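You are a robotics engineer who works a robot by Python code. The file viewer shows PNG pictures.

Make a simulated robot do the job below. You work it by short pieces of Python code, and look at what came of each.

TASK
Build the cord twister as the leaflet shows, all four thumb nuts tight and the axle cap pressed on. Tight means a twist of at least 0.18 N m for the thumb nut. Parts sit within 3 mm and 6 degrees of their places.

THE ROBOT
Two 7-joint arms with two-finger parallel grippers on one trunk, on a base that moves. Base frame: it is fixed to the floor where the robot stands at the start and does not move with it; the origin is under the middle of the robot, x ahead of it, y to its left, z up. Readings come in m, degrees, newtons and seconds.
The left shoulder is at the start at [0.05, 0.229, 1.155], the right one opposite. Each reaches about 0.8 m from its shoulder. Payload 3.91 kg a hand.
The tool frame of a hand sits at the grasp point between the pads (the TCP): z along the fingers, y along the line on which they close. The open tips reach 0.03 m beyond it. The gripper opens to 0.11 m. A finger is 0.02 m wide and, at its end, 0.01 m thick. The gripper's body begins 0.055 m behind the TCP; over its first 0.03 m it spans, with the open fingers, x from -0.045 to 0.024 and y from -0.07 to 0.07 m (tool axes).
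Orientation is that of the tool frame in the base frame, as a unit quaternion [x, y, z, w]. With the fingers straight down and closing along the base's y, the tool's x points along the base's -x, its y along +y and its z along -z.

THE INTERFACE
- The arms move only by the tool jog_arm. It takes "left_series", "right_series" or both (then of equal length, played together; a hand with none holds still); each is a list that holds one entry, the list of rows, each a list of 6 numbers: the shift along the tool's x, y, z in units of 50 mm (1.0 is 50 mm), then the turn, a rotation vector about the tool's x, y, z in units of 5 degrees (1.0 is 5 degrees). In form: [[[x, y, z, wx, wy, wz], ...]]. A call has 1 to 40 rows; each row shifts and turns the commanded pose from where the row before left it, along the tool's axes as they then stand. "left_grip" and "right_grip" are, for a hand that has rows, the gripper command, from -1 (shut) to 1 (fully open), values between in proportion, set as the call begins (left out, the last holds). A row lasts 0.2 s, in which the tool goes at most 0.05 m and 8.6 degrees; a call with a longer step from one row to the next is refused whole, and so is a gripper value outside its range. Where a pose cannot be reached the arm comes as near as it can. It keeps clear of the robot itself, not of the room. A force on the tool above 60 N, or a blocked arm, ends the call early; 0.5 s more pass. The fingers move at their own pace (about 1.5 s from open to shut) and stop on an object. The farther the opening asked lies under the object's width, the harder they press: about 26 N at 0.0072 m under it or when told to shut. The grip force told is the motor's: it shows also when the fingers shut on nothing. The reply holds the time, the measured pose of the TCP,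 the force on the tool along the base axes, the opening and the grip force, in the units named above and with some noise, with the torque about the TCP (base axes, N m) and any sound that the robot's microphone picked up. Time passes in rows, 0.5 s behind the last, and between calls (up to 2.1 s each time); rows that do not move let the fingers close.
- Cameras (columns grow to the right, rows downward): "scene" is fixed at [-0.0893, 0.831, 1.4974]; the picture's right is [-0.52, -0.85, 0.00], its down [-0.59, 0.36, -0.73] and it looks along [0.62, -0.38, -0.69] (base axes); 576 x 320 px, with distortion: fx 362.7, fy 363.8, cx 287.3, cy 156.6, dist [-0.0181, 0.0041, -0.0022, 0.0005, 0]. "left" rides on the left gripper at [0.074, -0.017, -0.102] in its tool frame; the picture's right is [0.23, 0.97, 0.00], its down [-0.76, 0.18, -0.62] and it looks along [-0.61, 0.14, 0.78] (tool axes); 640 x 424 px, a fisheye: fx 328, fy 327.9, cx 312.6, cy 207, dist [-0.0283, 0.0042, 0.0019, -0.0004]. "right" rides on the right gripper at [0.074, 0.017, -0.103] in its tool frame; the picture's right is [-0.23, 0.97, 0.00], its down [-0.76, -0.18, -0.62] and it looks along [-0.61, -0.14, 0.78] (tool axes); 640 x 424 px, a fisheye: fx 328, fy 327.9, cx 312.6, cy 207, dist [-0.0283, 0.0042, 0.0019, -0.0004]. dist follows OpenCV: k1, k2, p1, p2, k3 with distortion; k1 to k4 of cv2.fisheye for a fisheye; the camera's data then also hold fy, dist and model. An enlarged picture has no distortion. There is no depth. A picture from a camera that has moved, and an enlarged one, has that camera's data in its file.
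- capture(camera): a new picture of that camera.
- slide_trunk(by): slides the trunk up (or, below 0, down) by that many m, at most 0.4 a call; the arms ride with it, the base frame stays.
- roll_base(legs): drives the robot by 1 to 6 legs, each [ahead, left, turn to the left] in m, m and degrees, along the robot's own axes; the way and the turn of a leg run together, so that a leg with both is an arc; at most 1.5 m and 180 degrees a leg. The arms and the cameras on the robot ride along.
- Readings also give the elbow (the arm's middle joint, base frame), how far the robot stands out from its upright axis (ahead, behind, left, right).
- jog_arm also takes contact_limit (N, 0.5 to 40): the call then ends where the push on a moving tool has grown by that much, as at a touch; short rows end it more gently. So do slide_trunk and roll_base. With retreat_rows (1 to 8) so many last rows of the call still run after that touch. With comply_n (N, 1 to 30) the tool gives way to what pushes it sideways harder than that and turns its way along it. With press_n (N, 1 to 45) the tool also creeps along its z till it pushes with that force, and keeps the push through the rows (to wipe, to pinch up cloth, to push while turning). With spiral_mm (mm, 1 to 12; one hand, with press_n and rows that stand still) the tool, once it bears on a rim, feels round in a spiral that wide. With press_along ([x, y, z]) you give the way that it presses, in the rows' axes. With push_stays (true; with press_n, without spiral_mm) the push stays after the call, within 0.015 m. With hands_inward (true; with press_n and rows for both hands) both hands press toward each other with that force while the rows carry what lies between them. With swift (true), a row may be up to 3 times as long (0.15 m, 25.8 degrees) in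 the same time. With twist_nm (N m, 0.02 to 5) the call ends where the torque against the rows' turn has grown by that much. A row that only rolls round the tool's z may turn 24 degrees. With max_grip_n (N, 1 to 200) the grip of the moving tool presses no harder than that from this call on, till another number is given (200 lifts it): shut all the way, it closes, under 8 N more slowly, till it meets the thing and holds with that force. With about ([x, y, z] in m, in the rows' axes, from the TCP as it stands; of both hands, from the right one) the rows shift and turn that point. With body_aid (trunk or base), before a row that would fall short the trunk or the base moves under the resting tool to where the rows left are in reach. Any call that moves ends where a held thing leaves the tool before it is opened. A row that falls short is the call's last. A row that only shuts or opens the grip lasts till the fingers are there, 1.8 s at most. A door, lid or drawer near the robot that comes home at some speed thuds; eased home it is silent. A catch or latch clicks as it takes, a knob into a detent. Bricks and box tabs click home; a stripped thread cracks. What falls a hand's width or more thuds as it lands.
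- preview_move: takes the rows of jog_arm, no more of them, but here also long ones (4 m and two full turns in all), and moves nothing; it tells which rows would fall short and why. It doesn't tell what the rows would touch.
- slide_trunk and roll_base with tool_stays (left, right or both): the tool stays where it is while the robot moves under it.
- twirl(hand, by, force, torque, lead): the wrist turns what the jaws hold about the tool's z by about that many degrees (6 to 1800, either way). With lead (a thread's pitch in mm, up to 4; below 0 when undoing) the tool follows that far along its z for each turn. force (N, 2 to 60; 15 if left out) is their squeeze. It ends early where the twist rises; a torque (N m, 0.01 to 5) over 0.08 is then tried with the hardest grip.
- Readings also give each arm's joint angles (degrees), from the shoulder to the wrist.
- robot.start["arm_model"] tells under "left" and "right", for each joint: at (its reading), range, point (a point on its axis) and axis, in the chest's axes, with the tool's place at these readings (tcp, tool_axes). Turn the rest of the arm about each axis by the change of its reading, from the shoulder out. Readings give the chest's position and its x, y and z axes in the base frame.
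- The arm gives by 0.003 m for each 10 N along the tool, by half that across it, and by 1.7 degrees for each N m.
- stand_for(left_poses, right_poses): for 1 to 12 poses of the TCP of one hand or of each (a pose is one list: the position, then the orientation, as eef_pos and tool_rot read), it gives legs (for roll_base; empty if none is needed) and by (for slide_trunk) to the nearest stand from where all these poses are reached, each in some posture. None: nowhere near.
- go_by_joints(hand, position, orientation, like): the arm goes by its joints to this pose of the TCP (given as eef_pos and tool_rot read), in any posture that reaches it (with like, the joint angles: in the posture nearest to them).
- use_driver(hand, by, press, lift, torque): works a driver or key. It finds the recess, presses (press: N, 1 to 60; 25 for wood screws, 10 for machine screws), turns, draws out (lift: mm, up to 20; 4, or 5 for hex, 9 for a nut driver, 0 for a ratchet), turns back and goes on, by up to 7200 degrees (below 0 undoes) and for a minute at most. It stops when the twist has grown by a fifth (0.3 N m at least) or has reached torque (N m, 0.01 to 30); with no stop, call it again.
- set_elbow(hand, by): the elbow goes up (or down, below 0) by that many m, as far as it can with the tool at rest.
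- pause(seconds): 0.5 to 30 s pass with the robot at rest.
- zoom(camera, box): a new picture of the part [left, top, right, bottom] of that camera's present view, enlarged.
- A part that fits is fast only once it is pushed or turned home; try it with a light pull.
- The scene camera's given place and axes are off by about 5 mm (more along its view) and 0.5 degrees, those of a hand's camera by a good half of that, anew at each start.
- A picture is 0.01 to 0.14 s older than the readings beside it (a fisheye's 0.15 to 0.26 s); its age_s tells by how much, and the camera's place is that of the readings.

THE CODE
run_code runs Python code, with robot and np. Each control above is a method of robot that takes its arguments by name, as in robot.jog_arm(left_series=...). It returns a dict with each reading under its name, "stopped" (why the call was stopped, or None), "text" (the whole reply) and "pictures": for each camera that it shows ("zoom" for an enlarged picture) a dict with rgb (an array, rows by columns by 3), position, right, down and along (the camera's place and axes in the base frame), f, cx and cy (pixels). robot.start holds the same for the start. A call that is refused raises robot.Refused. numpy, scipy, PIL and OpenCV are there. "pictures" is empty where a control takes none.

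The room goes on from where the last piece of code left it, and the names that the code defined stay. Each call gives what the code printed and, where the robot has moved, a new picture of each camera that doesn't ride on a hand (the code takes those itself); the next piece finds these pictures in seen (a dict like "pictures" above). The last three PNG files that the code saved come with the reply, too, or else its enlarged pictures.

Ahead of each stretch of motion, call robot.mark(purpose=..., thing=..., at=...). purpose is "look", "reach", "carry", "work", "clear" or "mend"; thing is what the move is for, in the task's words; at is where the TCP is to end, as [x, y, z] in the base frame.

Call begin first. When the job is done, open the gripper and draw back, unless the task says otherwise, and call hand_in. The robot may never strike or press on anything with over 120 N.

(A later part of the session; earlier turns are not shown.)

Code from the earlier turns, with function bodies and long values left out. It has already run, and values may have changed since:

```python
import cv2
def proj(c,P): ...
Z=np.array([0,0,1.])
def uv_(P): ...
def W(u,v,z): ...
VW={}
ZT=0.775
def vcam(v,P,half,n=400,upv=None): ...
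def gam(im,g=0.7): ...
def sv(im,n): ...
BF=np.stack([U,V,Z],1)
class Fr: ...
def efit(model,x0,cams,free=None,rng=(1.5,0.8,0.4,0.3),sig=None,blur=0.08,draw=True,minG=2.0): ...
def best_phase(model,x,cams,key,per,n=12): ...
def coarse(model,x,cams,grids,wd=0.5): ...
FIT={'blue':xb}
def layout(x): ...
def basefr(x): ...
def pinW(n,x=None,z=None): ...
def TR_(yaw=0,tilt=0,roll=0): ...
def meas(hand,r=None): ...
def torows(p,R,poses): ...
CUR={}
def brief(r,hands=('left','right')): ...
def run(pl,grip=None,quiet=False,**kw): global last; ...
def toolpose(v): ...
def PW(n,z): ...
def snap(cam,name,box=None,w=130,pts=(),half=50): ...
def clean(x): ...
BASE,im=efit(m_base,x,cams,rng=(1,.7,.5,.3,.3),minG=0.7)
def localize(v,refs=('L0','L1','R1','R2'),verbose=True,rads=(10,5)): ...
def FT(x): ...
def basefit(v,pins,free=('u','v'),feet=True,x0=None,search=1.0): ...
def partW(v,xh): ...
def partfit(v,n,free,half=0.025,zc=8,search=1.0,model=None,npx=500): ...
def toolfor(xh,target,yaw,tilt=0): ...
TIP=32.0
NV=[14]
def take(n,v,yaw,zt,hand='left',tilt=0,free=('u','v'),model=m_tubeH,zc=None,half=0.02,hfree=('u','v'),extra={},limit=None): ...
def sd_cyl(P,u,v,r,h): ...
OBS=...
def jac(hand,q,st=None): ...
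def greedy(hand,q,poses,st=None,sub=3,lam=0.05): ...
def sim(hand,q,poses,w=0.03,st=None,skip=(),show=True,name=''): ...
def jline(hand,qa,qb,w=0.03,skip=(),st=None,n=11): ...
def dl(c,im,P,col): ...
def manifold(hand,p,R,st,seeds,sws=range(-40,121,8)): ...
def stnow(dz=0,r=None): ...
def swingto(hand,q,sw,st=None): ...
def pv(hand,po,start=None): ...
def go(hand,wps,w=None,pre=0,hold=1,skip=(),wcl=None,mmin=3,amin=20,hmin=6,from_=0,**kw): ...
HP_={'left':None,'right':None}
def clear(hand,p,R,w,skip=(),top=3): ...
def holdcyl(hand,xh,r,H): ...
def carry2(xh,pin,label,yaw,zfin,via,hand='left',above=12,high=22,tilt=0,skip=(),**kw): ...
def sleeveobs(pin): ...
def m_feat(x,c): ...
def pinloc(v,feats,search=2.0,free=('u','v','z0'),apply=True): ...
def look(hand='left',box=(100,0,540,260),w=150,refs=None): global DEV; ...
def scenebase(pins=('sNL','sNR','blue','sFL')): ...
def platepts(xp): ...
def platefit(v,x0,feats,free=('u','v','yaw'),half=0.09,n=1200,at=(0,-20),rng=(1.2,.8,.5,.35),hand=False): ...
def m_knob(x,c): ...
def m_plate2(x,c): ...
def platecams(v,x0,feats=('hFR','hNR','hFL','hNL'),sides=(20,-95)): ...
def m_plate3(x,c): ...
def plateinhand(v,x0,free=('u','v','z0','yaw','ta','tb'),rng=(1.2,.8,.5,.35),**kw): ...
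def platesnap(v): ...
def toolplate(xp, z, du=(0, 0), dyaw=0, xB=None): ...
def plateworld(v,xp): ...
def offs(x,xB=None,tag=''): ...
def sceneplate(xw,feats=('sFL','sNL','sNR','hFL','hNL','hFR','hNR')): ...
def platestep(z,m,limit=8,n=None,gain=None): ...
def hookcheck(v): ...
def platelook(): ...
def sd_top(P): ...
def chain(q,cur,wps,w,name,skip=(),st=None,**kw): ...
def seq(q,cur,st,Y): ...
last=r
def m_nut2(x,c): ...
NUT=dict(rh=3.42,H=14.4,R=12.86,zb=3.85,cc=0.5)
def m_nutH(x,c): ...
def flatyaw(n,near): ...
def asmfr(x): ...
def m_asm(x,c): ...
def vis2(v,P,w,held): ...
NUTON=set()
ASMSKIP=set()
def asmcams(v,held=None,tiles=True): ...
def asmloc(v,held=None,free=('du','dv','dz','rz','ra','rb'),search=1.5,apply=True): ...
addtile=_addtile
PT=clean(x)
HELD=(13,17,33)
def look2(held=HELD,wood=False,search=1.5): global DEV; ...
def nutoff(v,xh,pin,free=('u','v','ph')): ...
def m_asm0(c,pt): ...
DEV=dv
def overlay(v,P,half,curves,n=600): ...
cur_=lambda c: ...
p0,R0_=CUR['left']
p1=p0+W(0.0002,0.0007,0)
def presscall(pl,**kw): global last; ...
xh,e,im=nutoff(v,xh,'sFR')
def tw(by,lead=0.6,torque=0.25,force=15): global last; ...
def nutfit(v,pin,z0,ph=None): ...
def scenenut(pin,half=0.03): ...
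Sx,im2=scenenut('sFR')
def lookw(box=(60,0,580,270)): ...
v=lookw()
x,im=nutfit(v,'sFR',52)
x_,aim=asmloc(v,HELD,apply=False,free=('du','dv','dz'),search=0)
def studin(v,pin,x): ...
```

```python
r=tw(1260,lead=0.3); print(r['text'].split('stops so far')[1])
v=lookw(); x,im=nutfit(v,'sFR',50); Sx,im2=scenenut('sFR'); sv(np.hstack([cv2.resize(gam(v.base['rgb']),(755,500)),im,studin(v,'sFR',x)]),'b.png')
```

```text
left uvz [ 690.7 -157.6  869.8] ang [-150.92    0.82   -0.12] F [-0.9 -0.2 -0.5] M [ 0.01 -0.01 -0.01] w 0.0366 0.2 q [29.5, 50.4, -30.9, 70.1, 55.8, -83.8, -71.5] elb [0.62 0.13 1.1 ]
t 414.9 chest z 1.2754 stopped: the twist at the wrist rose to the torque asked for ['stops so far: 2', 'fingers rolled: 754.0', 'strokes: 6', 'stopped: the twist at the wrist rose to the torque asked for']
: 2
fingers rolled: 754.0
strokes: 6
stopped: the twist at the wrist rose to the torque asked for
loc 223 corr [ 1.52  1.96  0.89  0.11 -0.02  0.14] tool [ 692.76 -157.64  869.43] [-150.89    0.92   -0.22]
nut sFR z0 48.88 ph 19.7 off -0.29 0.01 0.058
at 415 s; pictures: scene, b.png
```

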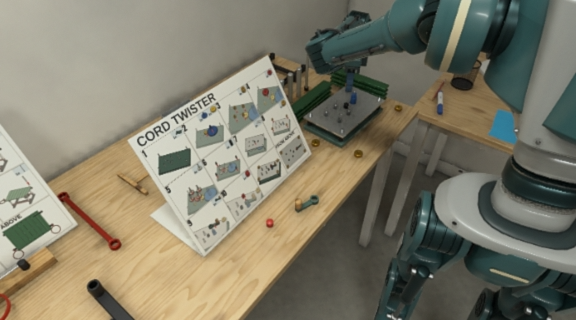

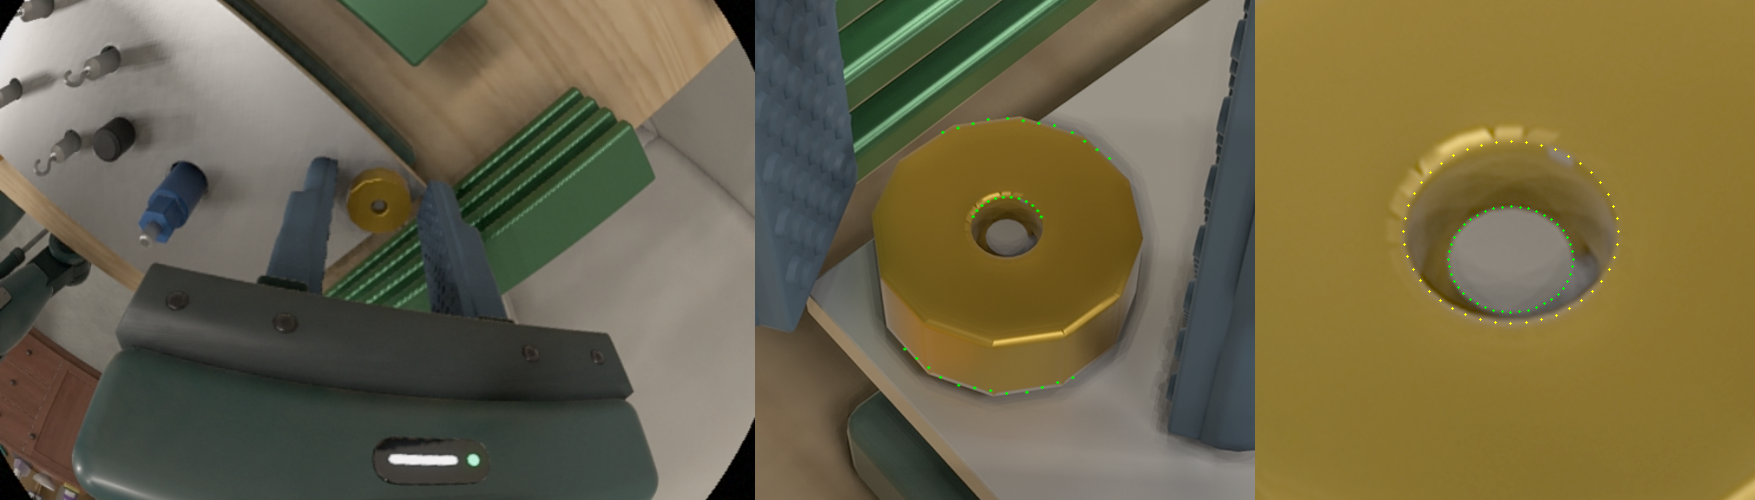

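```python
HP_['left']=None
def nutobs(pin):
    b=uv_(pinW(pin))*1e3; OBS[pin]=lambda P: sd_cyl(P,b[0],b[1],13,63.5)
def refitnut(n,vs):
    cs=[vcam(vw,PW(n,8),0.019,500) for vw in vs]; x0=clean(FIT[n]); x0['ph']=best_phase(lambda x,c:FT(x).poly(12,x['R'],x['ph'],x['H']-0.5,k=4),x0,cs,'ph',30,15)
    x,im=efit(m_nut2,x0,cs,free=('u','v','ph'),rng=(1,.7,.5,.3),minG=0.8); print(n,{k:round(x[k],2) for k in ('u','v','ph','_rms')}); FIT[n]=clean(x); return np.hstack([cv2.resize(i,(300,300)) for i in im])
ims=[refitnut('n4',[VW['L12']]),refitnut('n2',[VW['L12']]),refitnut('n1',[VW['L10']])]; sv(np.hstack(ims),'c.png')
nutobs('sFR'); p0,R0_=CUR['left']; yaw=flatyaw('n4',-88); g=PW('n4',3.2+TIP); print(yaw)
robot.mark(purpose='reach',thing='thumb nut',at=g.tolist())
r=go('left',[(p0+0.04*Z,R0_),(np.r_[g[:2],ZT+0.118],TR_(yaw-5)),(g+0.017*Z,TR_(yaw))],w=0.038,pre=0,hold=2,skip=('top','n4'),blend=0.025,hmin=4)
v=lookw(); x,im=partfit(v,'n4',['u','v','ph'],half=0.024,zc=8); sv(np.hstack([cv2.resize(gam(v.base['rgb']),(755,500)),im]),'a.png')
```

```text
n4 {'u': np.float64(525.6), 'v': np.float64(-206.78), 'ph': np.float64(14.59), '_rms': 0.03}
n2 {'u': np.float64(524.41), 'v': np.float64(70.1), 'ph': np.float64(24.65), '_rms': 0.02}
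n1 {'u': np.float64(648.21), 'v': np.float64(104.13), 'ph': np.float64(19.52), '_rms': 0.05}
-90.40916583308842
sim rows 12 end q [ 26.  31. -30.  80.  38. -91.   5.] sw -44 margin J6 15 @8 arm ((110, 'leaf'), 1) hand ((5.7, 'sFR'), 0) maxstep 10.0
left err mm [-2.9  1.3  1.1]
left uvz [ 522.7 -205.5  841. ] ang [-90.9   -0.06  -0.09] F [ 0.7  0.2 -0.9] M [-0.01 -0.03 -0.01] w 0.0381 0.1 q [25.7, 31.2, -29.6, 80.9, 38.4, -91.2, 5.5] elb [0.54 0.09 1.04]
t 417.8 chest z 1.2754 stopped: None ["left joints allow a turn about the tool's z of: [190.0, -220.0]", 'stops so far: 2']
q-pred [-0.  0. -0.  1.  0. -0.  0.] arm ('hNL', 135)
loc 297 corr [ 1.01  1.14 -0.05  0.06 -0.06 -0.04] tool [ 523.65 -206.14  840.93] [-90.83   0.    -0.07]
n4 {'u': np.float64(0.05), 'v': np.float64(0.03), 'ph': np.float64(0.24)} 0.056
at 418 s; pictures: scene, c.png, a.png
```

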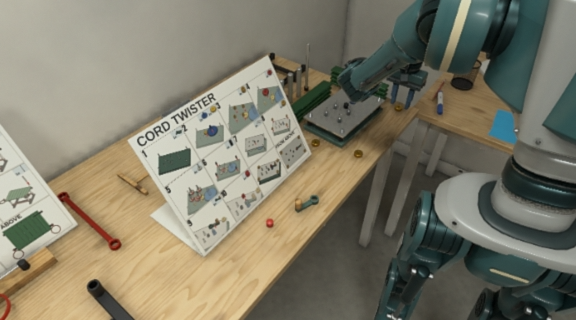

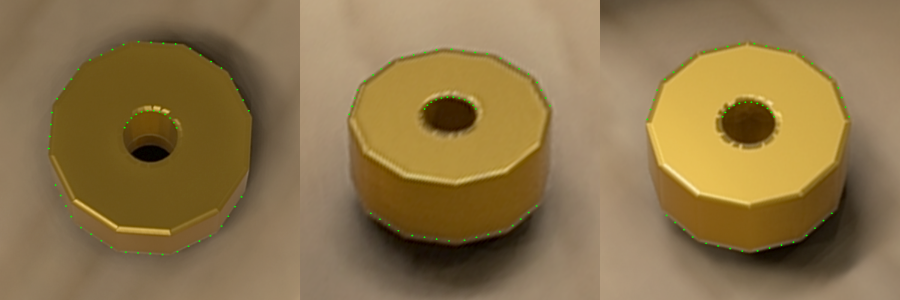

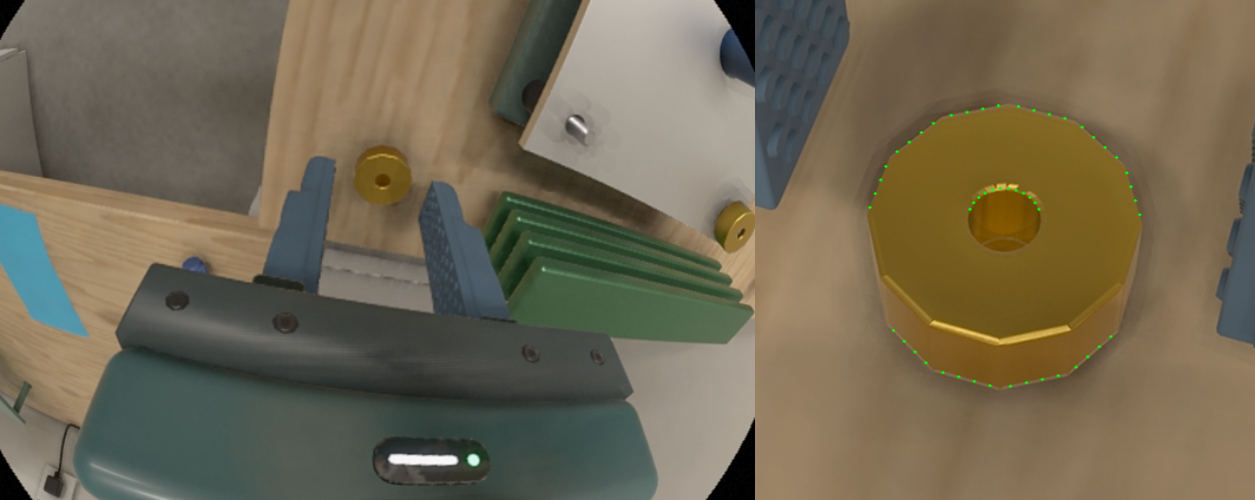

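```python
def basecheck(v=None,pins=('sFL','sNL','sNR')):
    Sx=snap('scene','Sx',pts=[pinW('blue',z=50),pinW('hNL',z=40)],half=48); return basefit(Sx,[p for p in pins if p not in NUTON]+(['blue'] if 'axle' not in ASMSKIP else []),('u','v','yaw'),feet=False)
xs,ims=basecheck(); x_,aim=asmloc(v,None,apply=False,free=('du','dv','rz'),search=1); sv(aim,'c.png')
assert abs(x_['du'])<0.7 and abs(x_['dv'])<0.7
def look(hand='left',box=(100,0,540,260),w=150,refs=None):
    global DEV
    old=CUR[hand][0].copy(); v=lookw(); DEV=CUR[hand][0]-old; print('dev',(uv_(DEV)*1e3).round(1)); return v
DEV=np.array(CUR['left'][0]-(g+0.017*Z)); DEV[2]=0.001
v,xh,im0=take('n4',v,yaw,3.2,free=('u','v','ph'),model=m_nutH,zc=8,half=0.024,hfree=('u','v','ph')); del OBS['n4']; holdcyl('left',xh,12.9,14)
assert 0.022<last['left_gripper_width']<0.026 and xh['_rms']<0.1
p0,R0_=CUR['left']
r=carry2(xh,'sNR','thumb nut',yaw,54,[(p0+0.08*Z,R0_)],above=8,high=12,hmin=10,hold=2)
v=look(); xh,e,im=nutoff(v,xh,'sNR'); x_,aim=asmloc(v,(13,17,33),apply=False,free=('du','dv'),search=0)
sv(aim,'a.png'); sv(np.hstack([cv2.resize(gam(v.base['rgb']),(680,450)),im]),'b.png')
```

```text
base {'u': np.float64(0.13), 'v': np.float64(-0.04), 'yaw': np.float64(0.03)} 0.043
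asm ['e', 'e', 'e', 'e', 'e', 's', 'h'] {'du': -0.43, 'dv': -0.51, 'rz': -0.04} 0.041
n4 {'u': np.float64(0.05), 'v': np.float64(0.03), 'ph': np.float64(0.24)} 0.056
F [0.8, -0.3, -0.5] None
left uvz [ 523.7 -206.5  823.6] ang [-90.24  -0.06  -0.09] F [-0.1  0.3 -0.8] M [ 0.03 -0.03  0.  ] w 0.0237 25.7 q [25.5, 30.2, -30.1, 77.8, 37.6, -88.5, 4.8] elb [0.54 0.09 1.04]
t 419.6 chest z 1.2754 stopped: None ["left joints allow a turn about the tool's z of: [190.0, -220.0]", 'stops so far: 2']
loc 273 corr [-0.63  1.1  -0.31  0.07  0.05  0.02] tool [ 525.2  -206.58  822.86] [-90.31  -0.09  -0.13]
dev [ 0.7 -0.2 -0.6]
expected in hand [  0.12   0.53 -35.16]
{'u': 0.27, 'v': 0.19, 'rh': 3.42, 'H': 14.4, 'R': 12.86, 'ph': 104.83, 'zb': 3.85, 'cc': 0.5, 'z0': -35.16, 'ta': 0.0, 'tb': 0.0, '_hand': 1.0, '_rms': 0.06}
sim rows 6 end q [ 18.  43. -21.  94.  46. -97.   4.] sw -37 margin J6 15 @2 arm ((116, 'leaf'), 4) hand ((20.1, 'top'), 5) maxstep 5.0
left err mm [-0.2 -0.7  1.7]
left uvz [ 575.8 -151.1  893.7] ang [-90.24   0.03   0.25] F [-0.9  0.4 -0.5] M [ 0.01 -0.03 -0.01] w 0.0237 26.3 q [18.2, 43.1, -20.8, 94.5, 46.0, -96.7, 4.7] elb [0.58 0.15 1.06]
t 421.3 chest z 1.2754 stopped: None ["left joints allow a turn about the tool's z of: [190.0, -230.0]", 'stops so far: 2']
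q-pred [-0.  0.  0.  0. -0. -0.  0.] arm ('leaf', 116)
loc 728 corr [-0.14  2.15 -0.81  0.12  0.1   0.04] tool [ 576.54 -150.89  892.4 ] [-90.3    0.02   0.19]
dev [ 0.5 -0.4  0.4]
in hand {'u': 0.31, 'v': 0.22, 'ph': 104.54} bottom-studtop [ 0.7  -0.45  8.43]
asm ['e', 'e', 'e', 'e', 'e', 'e', 'e', 'h', 'a'] {'du': -0.14, 'dv': 0.09} 0.024
at 421 s; pictures: scene, c.png, a.png, b.png
```

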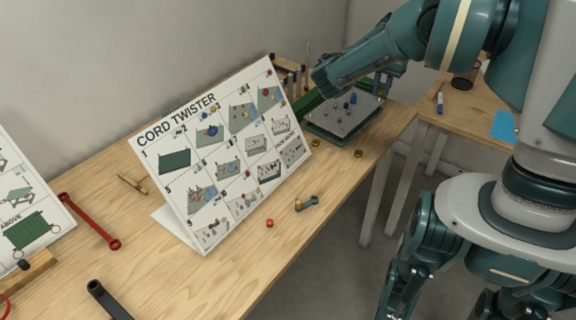

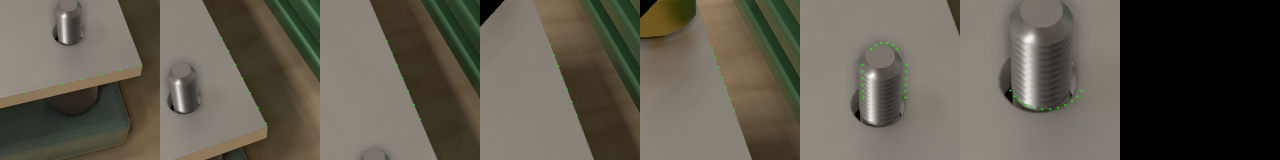

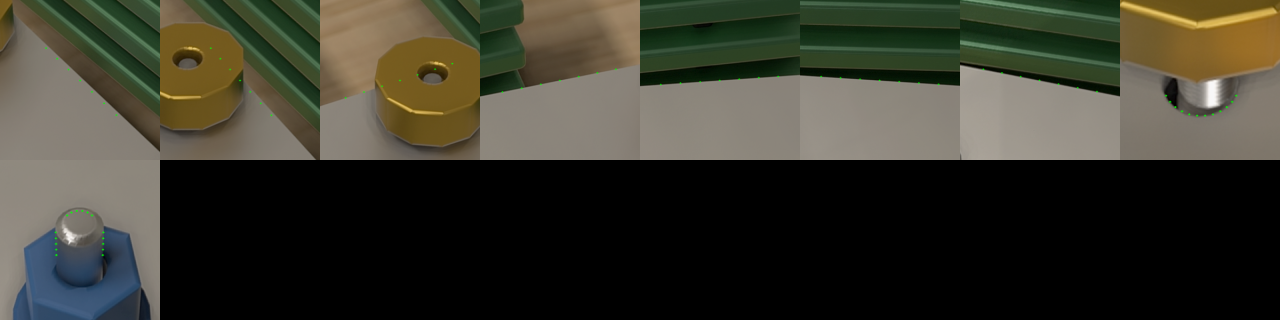

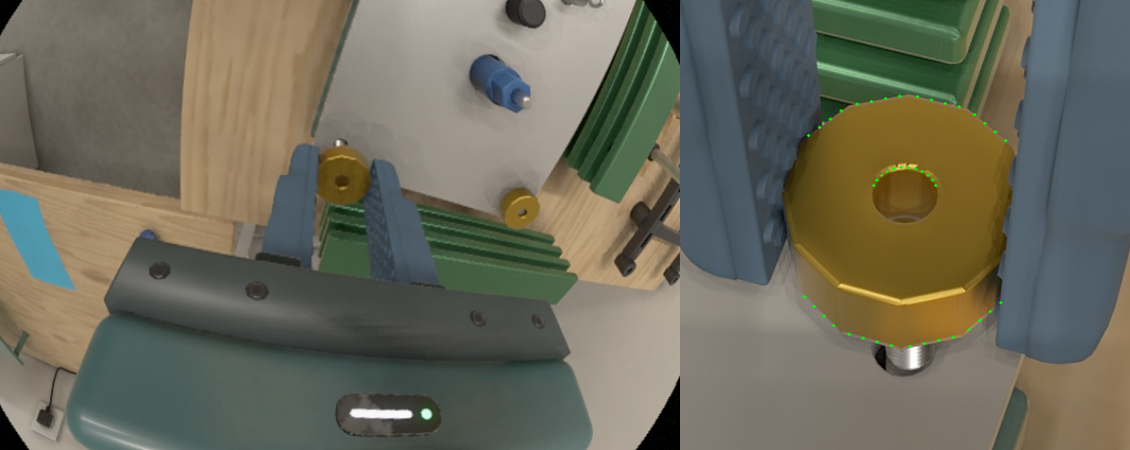

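```python
def nutdown(v,xh,e,pin,yaw,gain=0.55,to=-9.5):
    Rt=TR_(yaw); tip0=partW(v,xh)[0]-BF@np.r_[gain*e[:2],0]*1e-3; p1=toolfor(xh,tip0,yaw)[0]; D=e[2]-to
    zs=[min(2,e[2]/2)] if e[2]>2 else [0.2]; zs+=list(np.linspace(zs[0],D,int(np.ceil((D-zs[0])/2.5))+1)[1:])
    r=run({'left':[(p1-z*1e-3*Z,Rt) for z in zs]},contact_limit=4.5)
    v=look(); xh,e,im=nutoff(v,xh,pin); sv(np.hstack([cv2.resize(gam(v.base['rgb']),(680,450)),im]),'b.png'); return v,xh,e
v,xh,e=nutdown(v,xh,e,'sNR',yaw)
```

```text
left err mm [-1.4  1.1  2.8]
left uvz [ 574.8 -149.5  877.3] ang [-90.24   0.03   0.25] F [-0.1  0.1 -0.6] M [ 0.04  0.01 -0.05] w 0.0228 25.7 q [17.3, 42.4, -21.5, 92.8, 45.0, -94.4, 4.1] elb [0.58 0.15 1.06]
t 423.8 chest z 1.2754 stopped: stopped in row 8 (left hand): the force on the tool changed by as much as was asked; the commanded pose now lies on the row's line, as far along as the tool got ["left joints allow a turn about the tool's z of: [190.0, -230.0]", 'stops so far: 2', "stopped in row 8 (left hand): the force on the tool changed by as much as was asked; the commanded pose now lies on the row's line, as far along as the tool got"]
loc 579 corr [ 0.12  2.1  -0.19  0.01 -0.03  0.03] tool [ 575.81 -150.04  876.1 ] [-90.3    0.06   0.22]
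dev [ 1.  -0.5 -1.2]
in hand {'u': 0.54, 'v': 0.09, 'ph': 96.37} bottom-studtop [-0.13  0.19 -7.87]
at 424 s; pictures: scene, b.png
```

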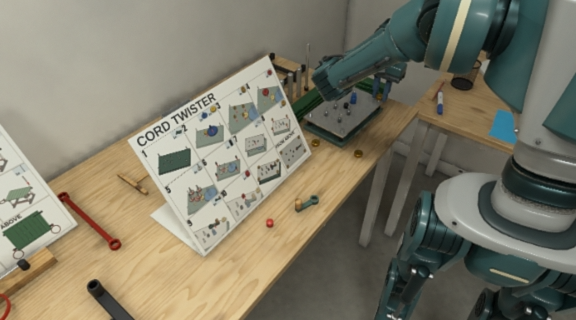

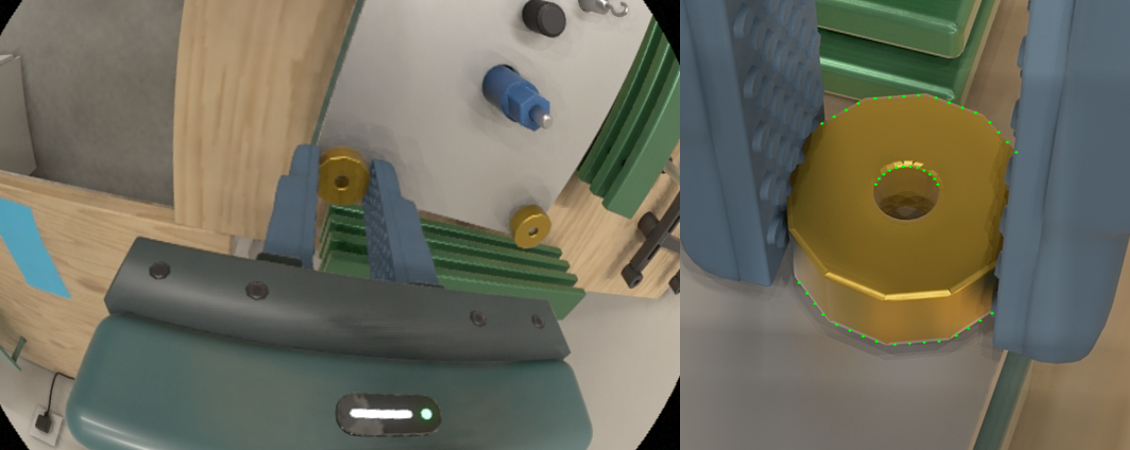

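```python
robot.mark(purpose='work',thing='thumb nut',at=pinW('sNR',z=49+35).tolist())
r=tw(1800,lead=0.9); NUTON.add('sNR')
v=lookw(); x,im=nutfit(v,'sNR',50); sv(np.hstack([cv2.resize(gam(v.base['rgb']),(755,500)),im,studin(v,'sNR',x)]),'b.png')
```

```text
left uvz [ 575.7 -149.9  872.9] ang [99.18 -0.47 -0.13] F [0.5 0.5 0.7] M [-0.02  0.01 -0.02] w 0.0372 0.0 q [35.2, 56.9, -54.2, 92.0, 62.4, -78.9, -155.3] elb [0.64 0.14 1.13]
t 490.9 chest z 1.2754 stopped: None ['stops so far: 2', 'fingers rolled: 1250.0', 'strokes: 8']
loc 289 corr [ 1.64  0.95 -0.96  0.07 -0.03  0.03] tool [ 576.07 -151.39  873.15] [99.12 -0.53 -0.28]
nut sNR z0 50.28 ph 16.3 off -0.02 -0.46 0.021
at 491 s; pictures: scene, b.png
```

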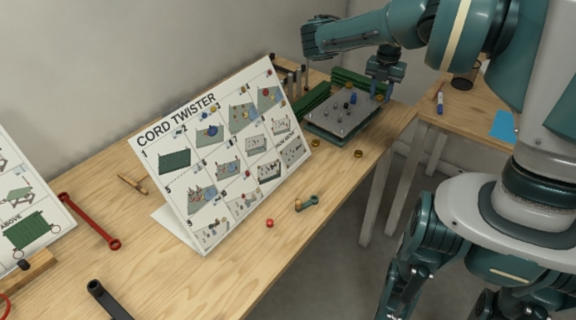

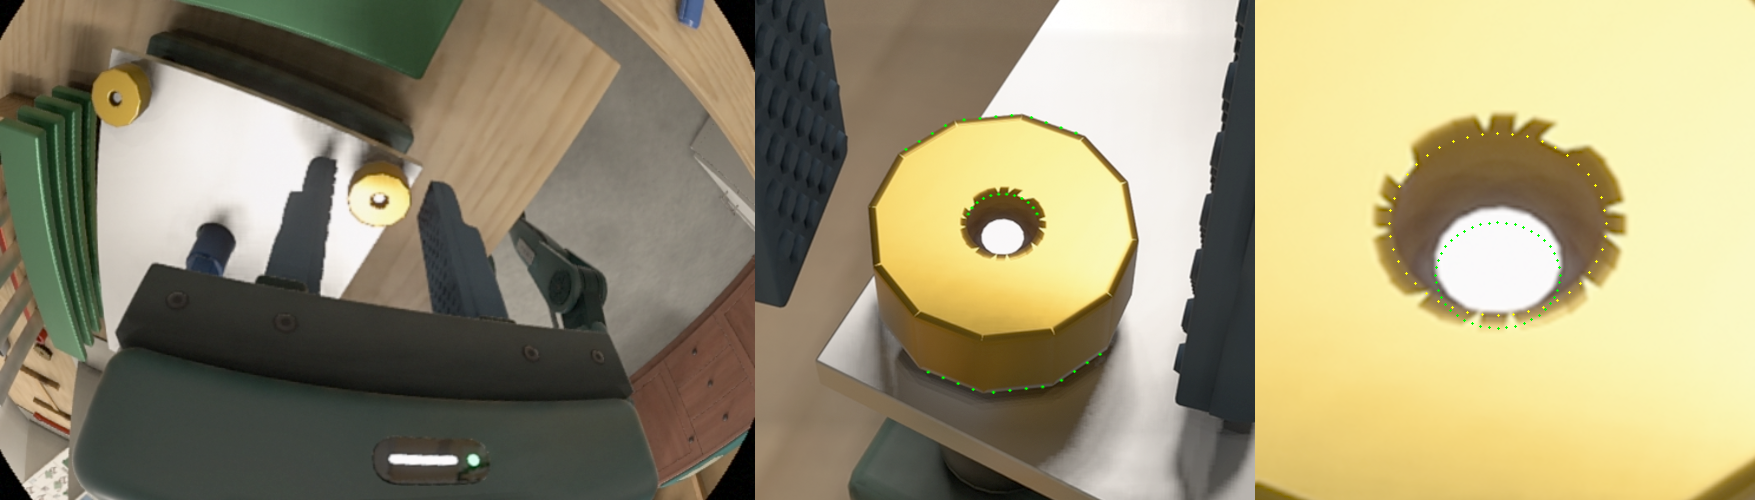

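```python
r=tw(720,lead=0.9)
v=lookw(); x,im=nutfit(v,'sNR',49.5); sv(np.hstack([cv2.resize(gam(v.base['rgb']),(755,500)),im,studin(v,'sNR',x)]),'b.png')
```

```text
left uvz [ 573.4 -149.1  872.3] ang [-74.36   0.36   0.21] F [0.5 0.2 0.2] M [-0.02 -0.01  0.02] w 0.0364 0.0 q [19.5, 45.4, -26.9, 92.1, 48.5, -91.6, 22.5] elb [0.59 0.15 1.07]
t 522.2 chest z 1.2754 stopped: the twist at the wrist rose to the torque asked for ['stops so far: 2', 'fingers rolled: 222.0', 'strokes: 4', 'stopped: the twist at the wrist rose to the torque asked for']
loc 570 corr [ 0.5   1.54 -0.22  0.07 -0.08  0.  ] tool [ 575.01 -149.26  871.85] [-74.3    0.65   0.29]
nut sNR z0 49.63 ph 11.2 off -0.31 0.19 0.025
at 522 s; pictures: scene, b.png
```

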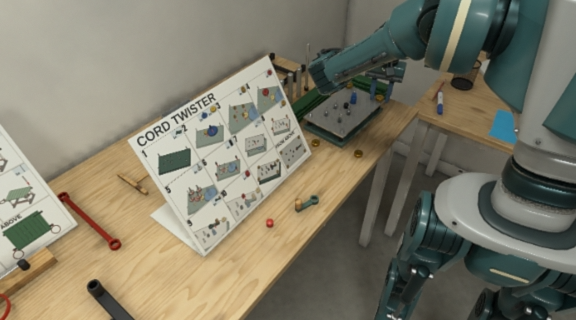

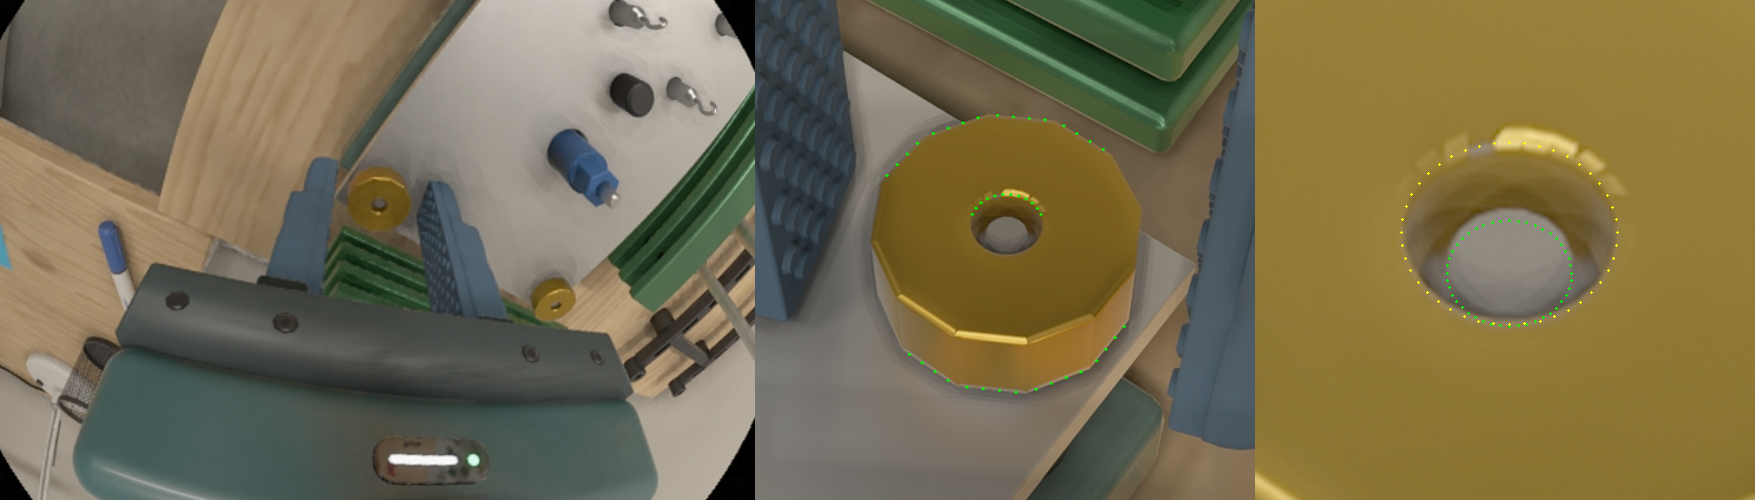

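```python
HP_['left']=None; nutobs('sNR'); p0,R0_=CUR['left']; yaw=flatyaw('n2',-20); g=PW('n2',3.2+TIP); print(yaw)
robot.mark(purpose='reach',thing='thumb nut',at=g.tolist())
r=go('left',[(p0+0.03*Z,R0_),(W(0.53,0.04,ZT+0.11),TR_(yaw-5)),(g+0.045*Z,TR_(yaw)),(g+0.017*Z,TR_(yaw))],w=0.038,pre=0,hold=2,skip=('top','n2'),blend=0.025,hmin=4)
v=look(); x,im=partfit(v,'n2',['u','v','ph'],half=0.024,zc=8); sv(np.hstack([cv2.resize(gam(v.base['rgb']),(755,500)),im]),'a.png'); xs,ims=basecheck()
```

```text
-20.347800428059983
sim rows 11 end q [-40.  47.   5. 125.  38. -79.  79.] sw -16 margin J4 14 @8 arm ((108, 'leaf'), 2) hand ((5.5, 'sNR'), 0) maxstep 10.0
left err mm [ 1.2  0.1 -0.2]
left uvz [525.6  70.2 839.7] ang [-20.62  -0.23  -0.35] F [-0.1  0.9  0.4] M [-0.02 -0.01 -0.01] w 0.0382 0.1 q [-40.7, 46.9, 5.0, 125.4, 38.1, -78.7, 78.6] elb [0.56 0.36 1.1 ]
t 525.2 chest z 1.2754 stopped: None ["left joints allow a turn about the tool's z of: [280.0, -140.0]", 'stops so far: 2']
q-pred [-0.  0.  0.  0. -0.  1.  0.] arm ('sNL', 148)
loc 1020 corr [-1.28  0.49 -0.3   0.03  0.01  0.11] tool [524.5   69.13 839.73] [-20.57  -0.08  -0.26]
dev [ 0.1 -1.  -0.2]
n2 {'u': np.float64(-0.14), 'v': np.float64(-0.05), 'ph': np.float64(-0.09)} 0.019
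base {'u': np.float64(0.4), 'v': np.float64(-0.76), 'yaw': np.float64(-0.05)} 0.049
at 525 s; pictures: scene, a.png
```

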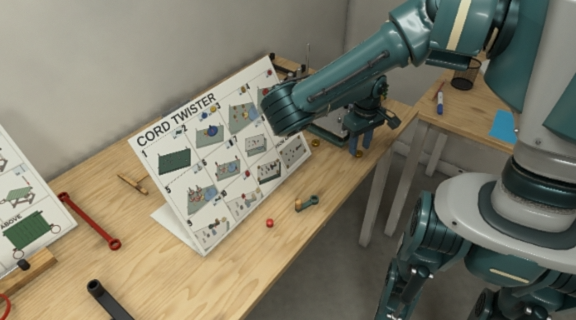

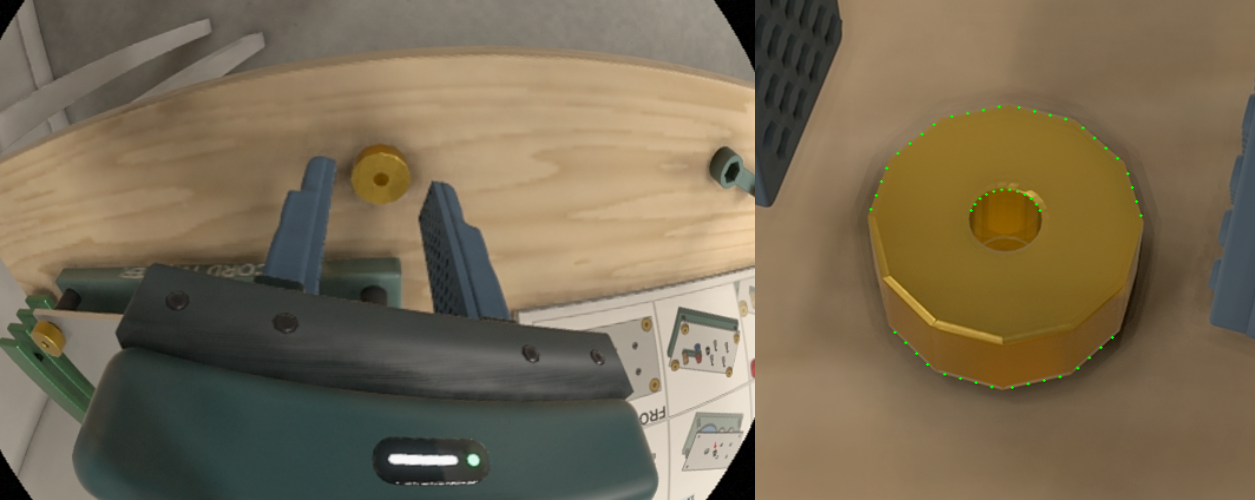

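```python
v.name='L15'; VW['L15']=v; DEV[2]=0.001
v,xh,im0=take('n2',v,yaw,3.2,free=('u','v','ph'),model=m_nutH,zc=8,half=0.024,hfree=('u','v','ph')); del OBS['n2']; holdcyl('left',xh,12.9,14)
assert 0.022<last['left_gripper_width']<0.026 and xh['_rms']<0.1
p0,R0_=CUR['left']
r=carry2(xh,'sNL','thumb nut',yaw,54,[(p0+0.08*Z,R0_)],above=9,high=10,hmin=10,hold=2)
v=look(); xh,e,im=nutoff(v,xh,'sNL'); x_,aim=asmloc(v,(13,17,33),apply=False,free=('du','dv'),search=1)
sv(aim,'a.png'); sv(np.hstack([cv2.resize(gam(v.base['rgb']),(680,450)),im]),'b.png')
```

```text
n2 {'u': np.float64(-0.14), 'v': np.float64(-0.05), 'ph': np.float64(-0.09)} 0.019
F [0.4, 0.1, 0.8] None
left uvz [524.8  70.1 822.2] ang [-19.82  -0.01   0.57] F [-0.5  0.2  0.1] M [ 0.02  0.   -0.02] w 0.0233 25.7 q [-38.6, 45.6, 2.1, 122.3, 36.5, -77.9, 78.3] elb [0.55 0.35 1.1 ]
t 526.9 chest z 1.2754 stopped: None ["left joints allow a turn about the tool's z of: [280.0, -140.0]", 'stops so far: 2']
loc 853 corr [ 0.3   0.32 -0.49  0.09 -0.01  0.02] tool [524.66  69.52 822.48] [-20.07   0.07   0.5 ]
dev [ 0.3  0.1 -1. ]
expected in hand [ -0.51   0.06 -34.78]
{'u': -0.62, 'v': 0.24, 'rh': 3.42, 'H': 14.4, 'R': 12.86, 'ph': 44.74, 'zb': 3.85, 'cc': 0.5, 'z0': -34.78, 'ta': 0.0, 'tb': 0.0, '_hand': 1.0, '_rms': 0.08}
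sim rows 6 end q [-43.  53.  21. 124.  52. -83.  71.] sw -12 margin J4 11 @2 arm ((141, 'hNL'), 0) hand ((21.1, 'top'), 5) maxstep 7.0
left err mm [-0.9  1.7  1.9]
left uvz [589.4  60.4 894.5] ang [-20.62  -0.23  -0.35] F [ 0.  -0.2  0.4] M [-0.03  0.01 -0.03] w 0.0233 25.9 q [-44.1, 51.7, 22.0, 124.1, 52.1, -83.2, 70.5] elb [0.58 0.36 1.13]
t 528.6 chest z 1.2754 stopped: None ["left joints allow a turn about the tool's z of: [250.0, -150.0]", 'stops so far: 2']
q-pred [-1. -1.  1.  1. -0.  0. -1.] arm ('leaf', 148)
loc 1399 corr [ 0.02  0.24 -0.74  0.07  0.05  0.07] tool [589.66  60.34 893.75] [-20.61  -0.08  -0.4 ]
dev [-0.6  1.6  1.2]
in hand {'u': -0.57, 'v': 0.24, 'ph': 44.39} bottom-studtop [-0.62  1.36 10.15]
asm ['e', 'e', 'e', 'e', 'e', 'e', 'e', 'e', 'h'] {'du': -0.46, 'dv': 0.53} 0.035
at 529 s; pictures: scene, a.png, b.png
```

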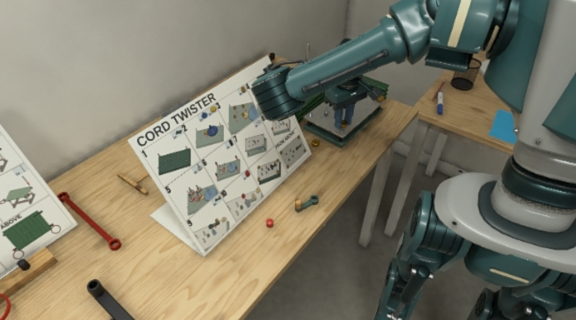

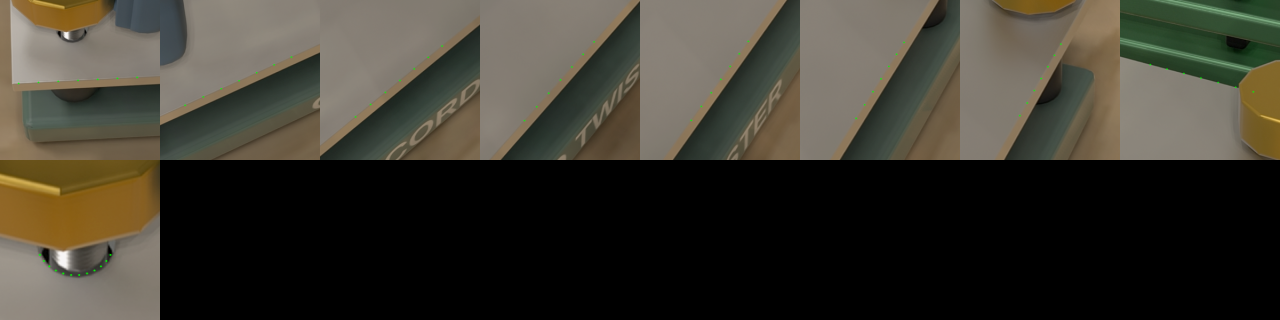

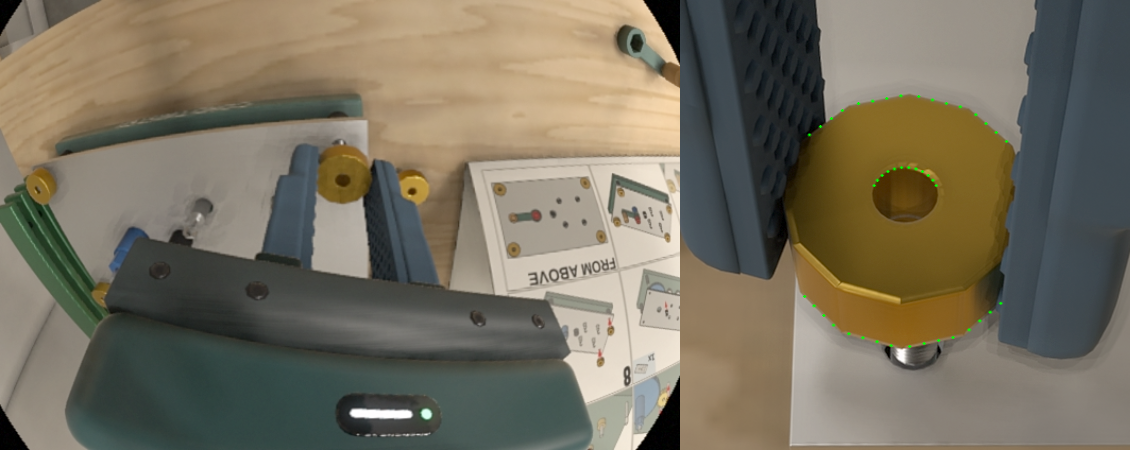

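```python
fb=basefr(BASE); a_,b_,_=layout(BASE)['sNL']
im1=overlay(v,pinW('sNL',z=50),0.008,lambda c:[(fb.sil(c['position'],2.95,47,54,at=(a_,b_))[0],(255,0,0)),(fb.circ(c['position'],3.8,49,at=(a_,b_))[0],(0,255,0))],500)
def m_bedge(x,c): return basefr(x).seg(*c['edge'],8,0.05)
ims=[]
for vw in (VW['L10'],VW['L14'],v):
    c=vcam(vw,fb.w([-72,74,10]),0.02,500); im=gam(c['rgb'],0.6).copy()
    for P in (fb.seg((-72.1,74.1,17),(-72.1,50,17),20,0)[0],fb.seg((-72.1,74.1,17),(-50,74.1,17),20,0)[0],fb.seg((-72.1,74.1,1),(-72.1,50,1),20,0)[0]):
        for q in proj(c,P): cv2.circle(im,(int(q[0]),int(q[1])),1,(255,255,0),-1)
    ims.append(im)
sv(np.hstack([im1]+ims),'a.png')
```

```text
at 529 s; pictures: a.png
```

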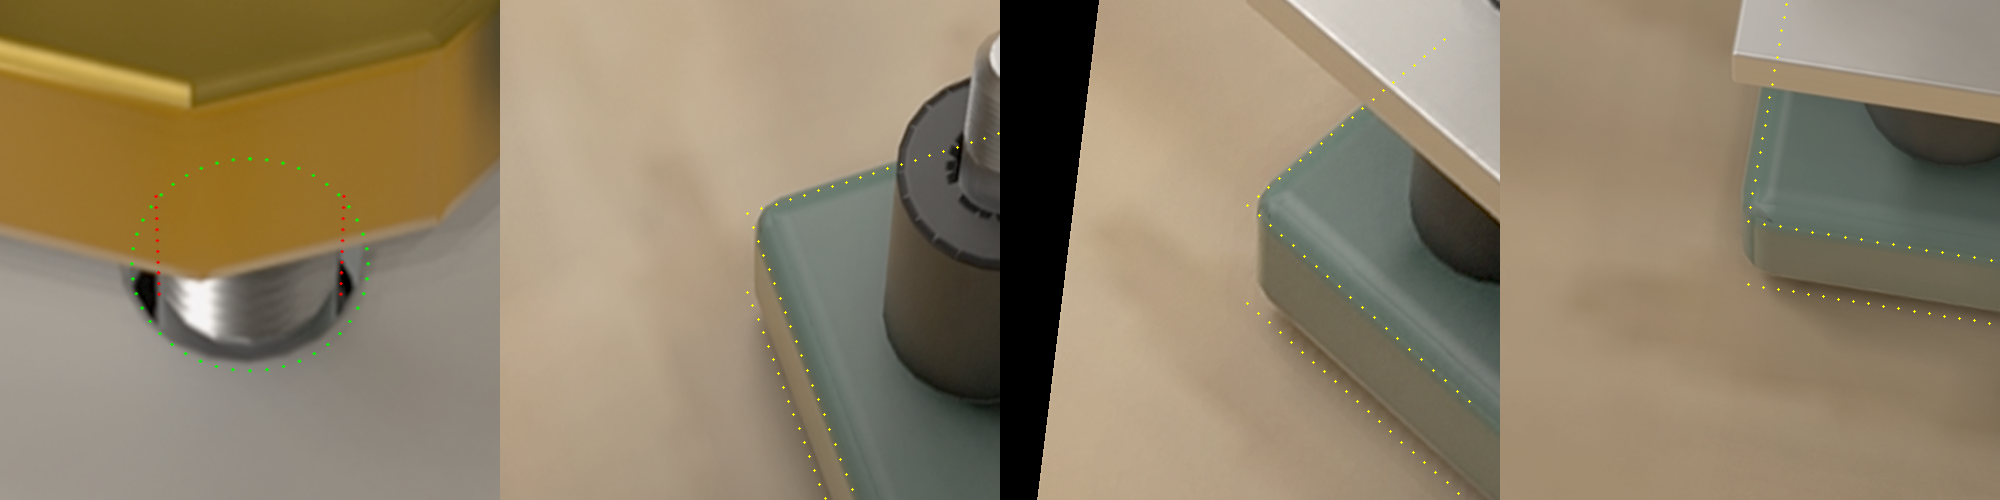

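```python
PT['u']-=0.4; PT['v']+=0.3
v,xh,e=nutdown(v,xh,e,'sNL',yaw,gain=0.6)
```

```text
left err mm [-0.3 -0.1  2. ]
left uvz [589.7  59.2 876.1] ang [-20.05  -0.     0.23] F [0.5 0.2 0.9] M [ 0.02 -0.04  0.  ] w 0.0233 26.1 q [-41.9, 52.2, 17.5, 121.2, 50.4, -81.3, 71.4] elb [0.58 0.35 1.13]
t 531.1 chest z 1.2768 stopped: stopped in row 9 (left hand): the force on the tool changed by as much as was asked; the commanded pose now lies on the row's line, as far along as the tool got ["left joints allow a turn about the tool's z of: [260.0, -150.0]", 'stops so far: 2', "stopped in row 9 (left hand): the force on the tool changed by as much as was asked; the commanded pose now lies on the row's line, as far along as the tool got"]
loc 1124 corr [ 0.08  0.92 -0.91  0.01  0.   -0.01] tool [590.58  58.5  875.66] [-20.06   0.1    0.31]
dev [ 0.9 -0.7 -0.4]
in hand {'u': -1.04, 'v': 0.18, 'ph': 37.74} bottom-studtop [-0.13  0.07 -7.93]
at 531 s; pictures: scene, b.png
```

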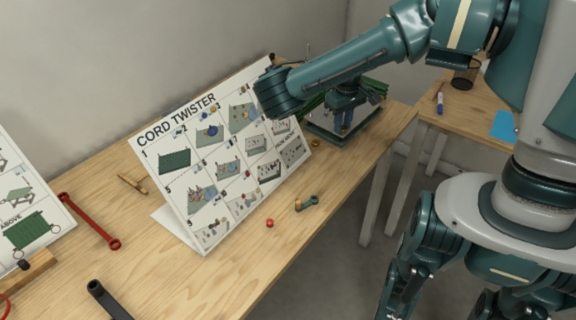

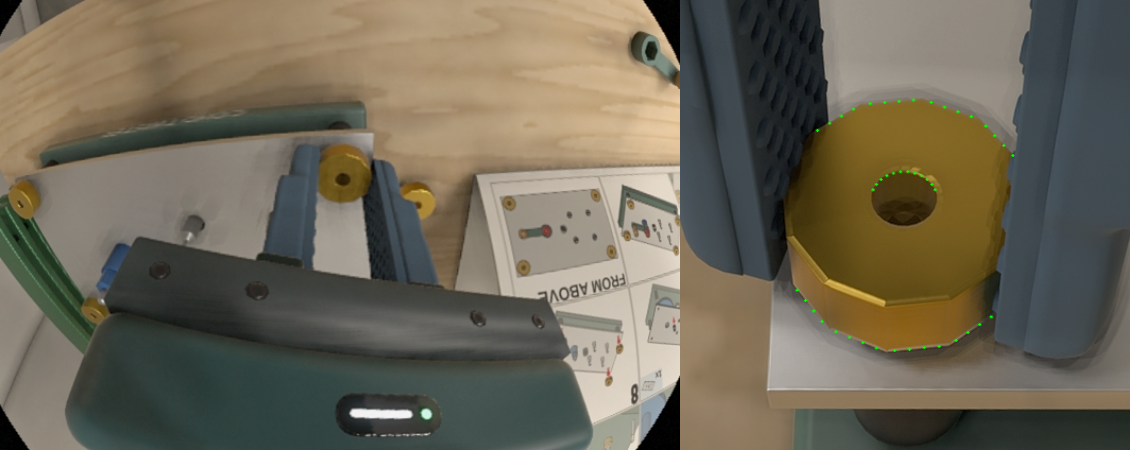

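```python
robot.mark(purpose='work',thing='thumb nut',at=pinW('sNL',z=49+35).tolist())
def centre(pin,gain=0.9,yaw=None):
    p0,R0_=CUR['left']; tip=p0+R0_[:,2]*0.026; d_=pinW(pin)-tip; d_[2]=0; R1=R0_ if yaw is None else TR_(yaw)
    r=run({'left':[(p0,R0_),(p0,R0_),(p0+gain*d_,R1),(p0+gain*d_,R1)]},grip={'left':0.033}); v=look(); p0,R0_=CUR['left']; e=uv_(p0+R0_[:,2]*0.026-pinW(pin))*1e3; print('axis-stud',e.round(2)); return v,e
v,e=centre('sNL'); assert np.hypot(*e[:2])<1.3
r=tw(1800,lead=0.9); NUTON.add('sNL')
v=lookw(); x,im=nutfit(v,'sNL',50); sv(np.hstack([cv2.resize(gam(v.base['rgb']),(755,500)),im,studin(v,'sNL',x)]),'b.png')
```

```text
left err mm [-0.8  0.4  0.6]
left uvz [589.   59.4 876.3] ang [-20.05  -0.     0.23] F [ 0.5 -0.3  0. ] M [0.01 0.02 0.01] w 0.0332 0.0 q [-42.1, 52.1, 17.6, 121.4, 50.4, -81.2, 71.4] elb [0.58 0.35 1.13]
t 532.3 chest z 1.2768 stopped: None ["left joints allow a turn about the tool's z of: [260.0, -150.0]", 'stops so far: 2']
loc 1157 corr [ 0.58  0.91 -1.21  0.02 -0.    0.09] tool [590.02  59.35 875.68] [-20.07   0.     0.31]
dev [0.2 0.4 0. ]
axis-stud [0.27 0.33 0.87]
left uvz [587.9  60.8 873. ] ang [99.75  0.41  0.03] F [ 0.2  0.9 -0.4] M [ 0.01 -0.   -0.01] w 0.0373 0.0 q [-66.0, 79.7, 21.8, 121.3, 58.8, -55.6, -150.2] elb [0.65 0.3  1.24]
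t 592.3 chest z 1.2768 stopped: None ['stops so far: 2', 'fingers rolled: 1140.0', 'strokes: 7']
loc 502 corr [ 1.39  0.11 -0.35 -0.05 -0.01 -0.01] tool [589.86  58.57 872.63] [99.66  0.45 -0.15]
nut sNL z0 50.49 ph 17.3 off -0.01 -0.36 0.016
at 592 s; pictures: scene, b.png
```

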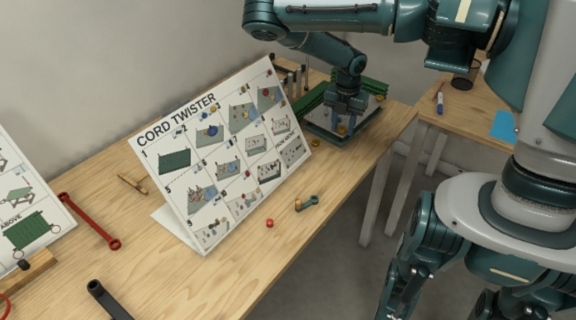

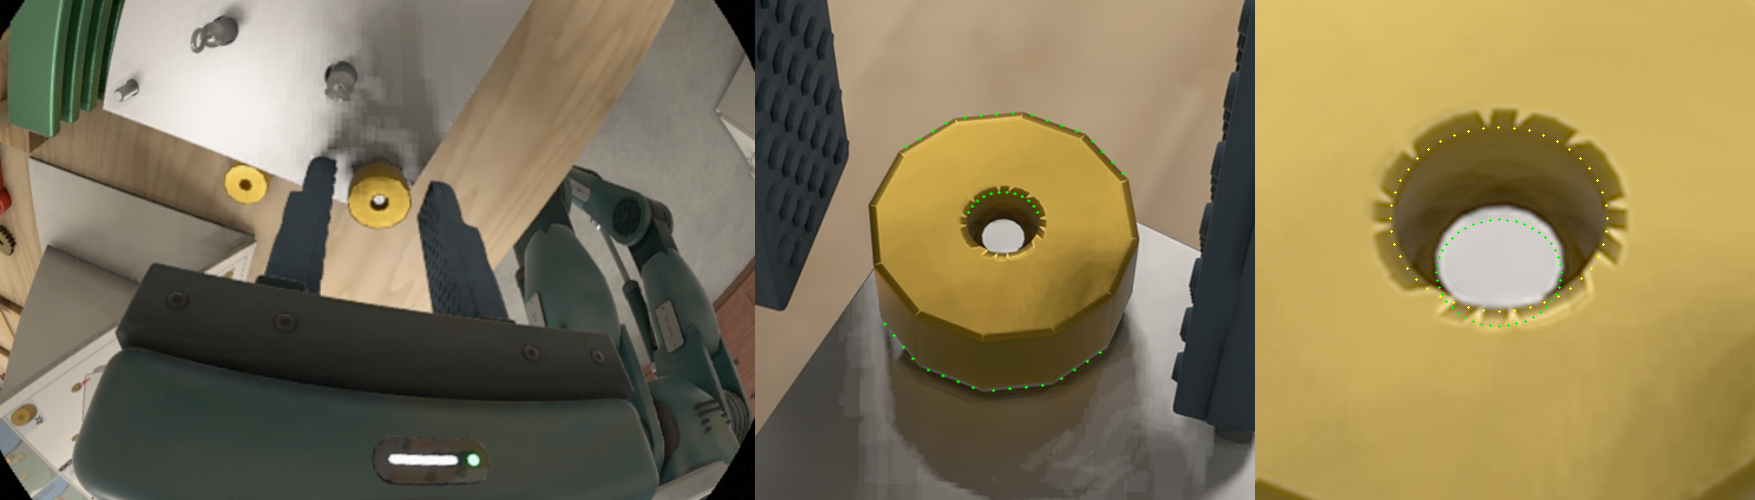

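```python
r=tw(720,lead=0.9)
v=lookw(); x,im=nutfit(v,'sNL',49.5); sv(np.hstack([cv2.resize(gam(v.base['rgb']),(755,500)),im,studin(v,'sNL',x)]),'b.png')
```

```text
left uvz [588.   59.5 872.6] ang [176.89  -0.53   0.38] F [-0.3 -0.5  0. ] M [0.02 0.03 0.01] w 0.0364 0.0 q [-52.0, 68.4, 15.3, 120.9, 56.7, -65.6, -81.1] elb [0.63 0.33 1.2 ]
t 624.5 chest z 1.2768 stopped: the twist at the wrist rose to the torque asked for ['stops so far: 2', 'fingers rolled: 325.0', 'strokes: 4', 'stopped: the twist at the wrist rose to the torque asked for']
loc 873 corr [ 2.29  1.72  0.04  0.04 -0.09 -0.  ] tool [589.86  59.45 871.34] [176.86  -0.38   0.37]
nut sNL z0 49.66 ph 22.7 off 0.31 0.01 0.009
at 624 s; pictures: scene, b.png
```

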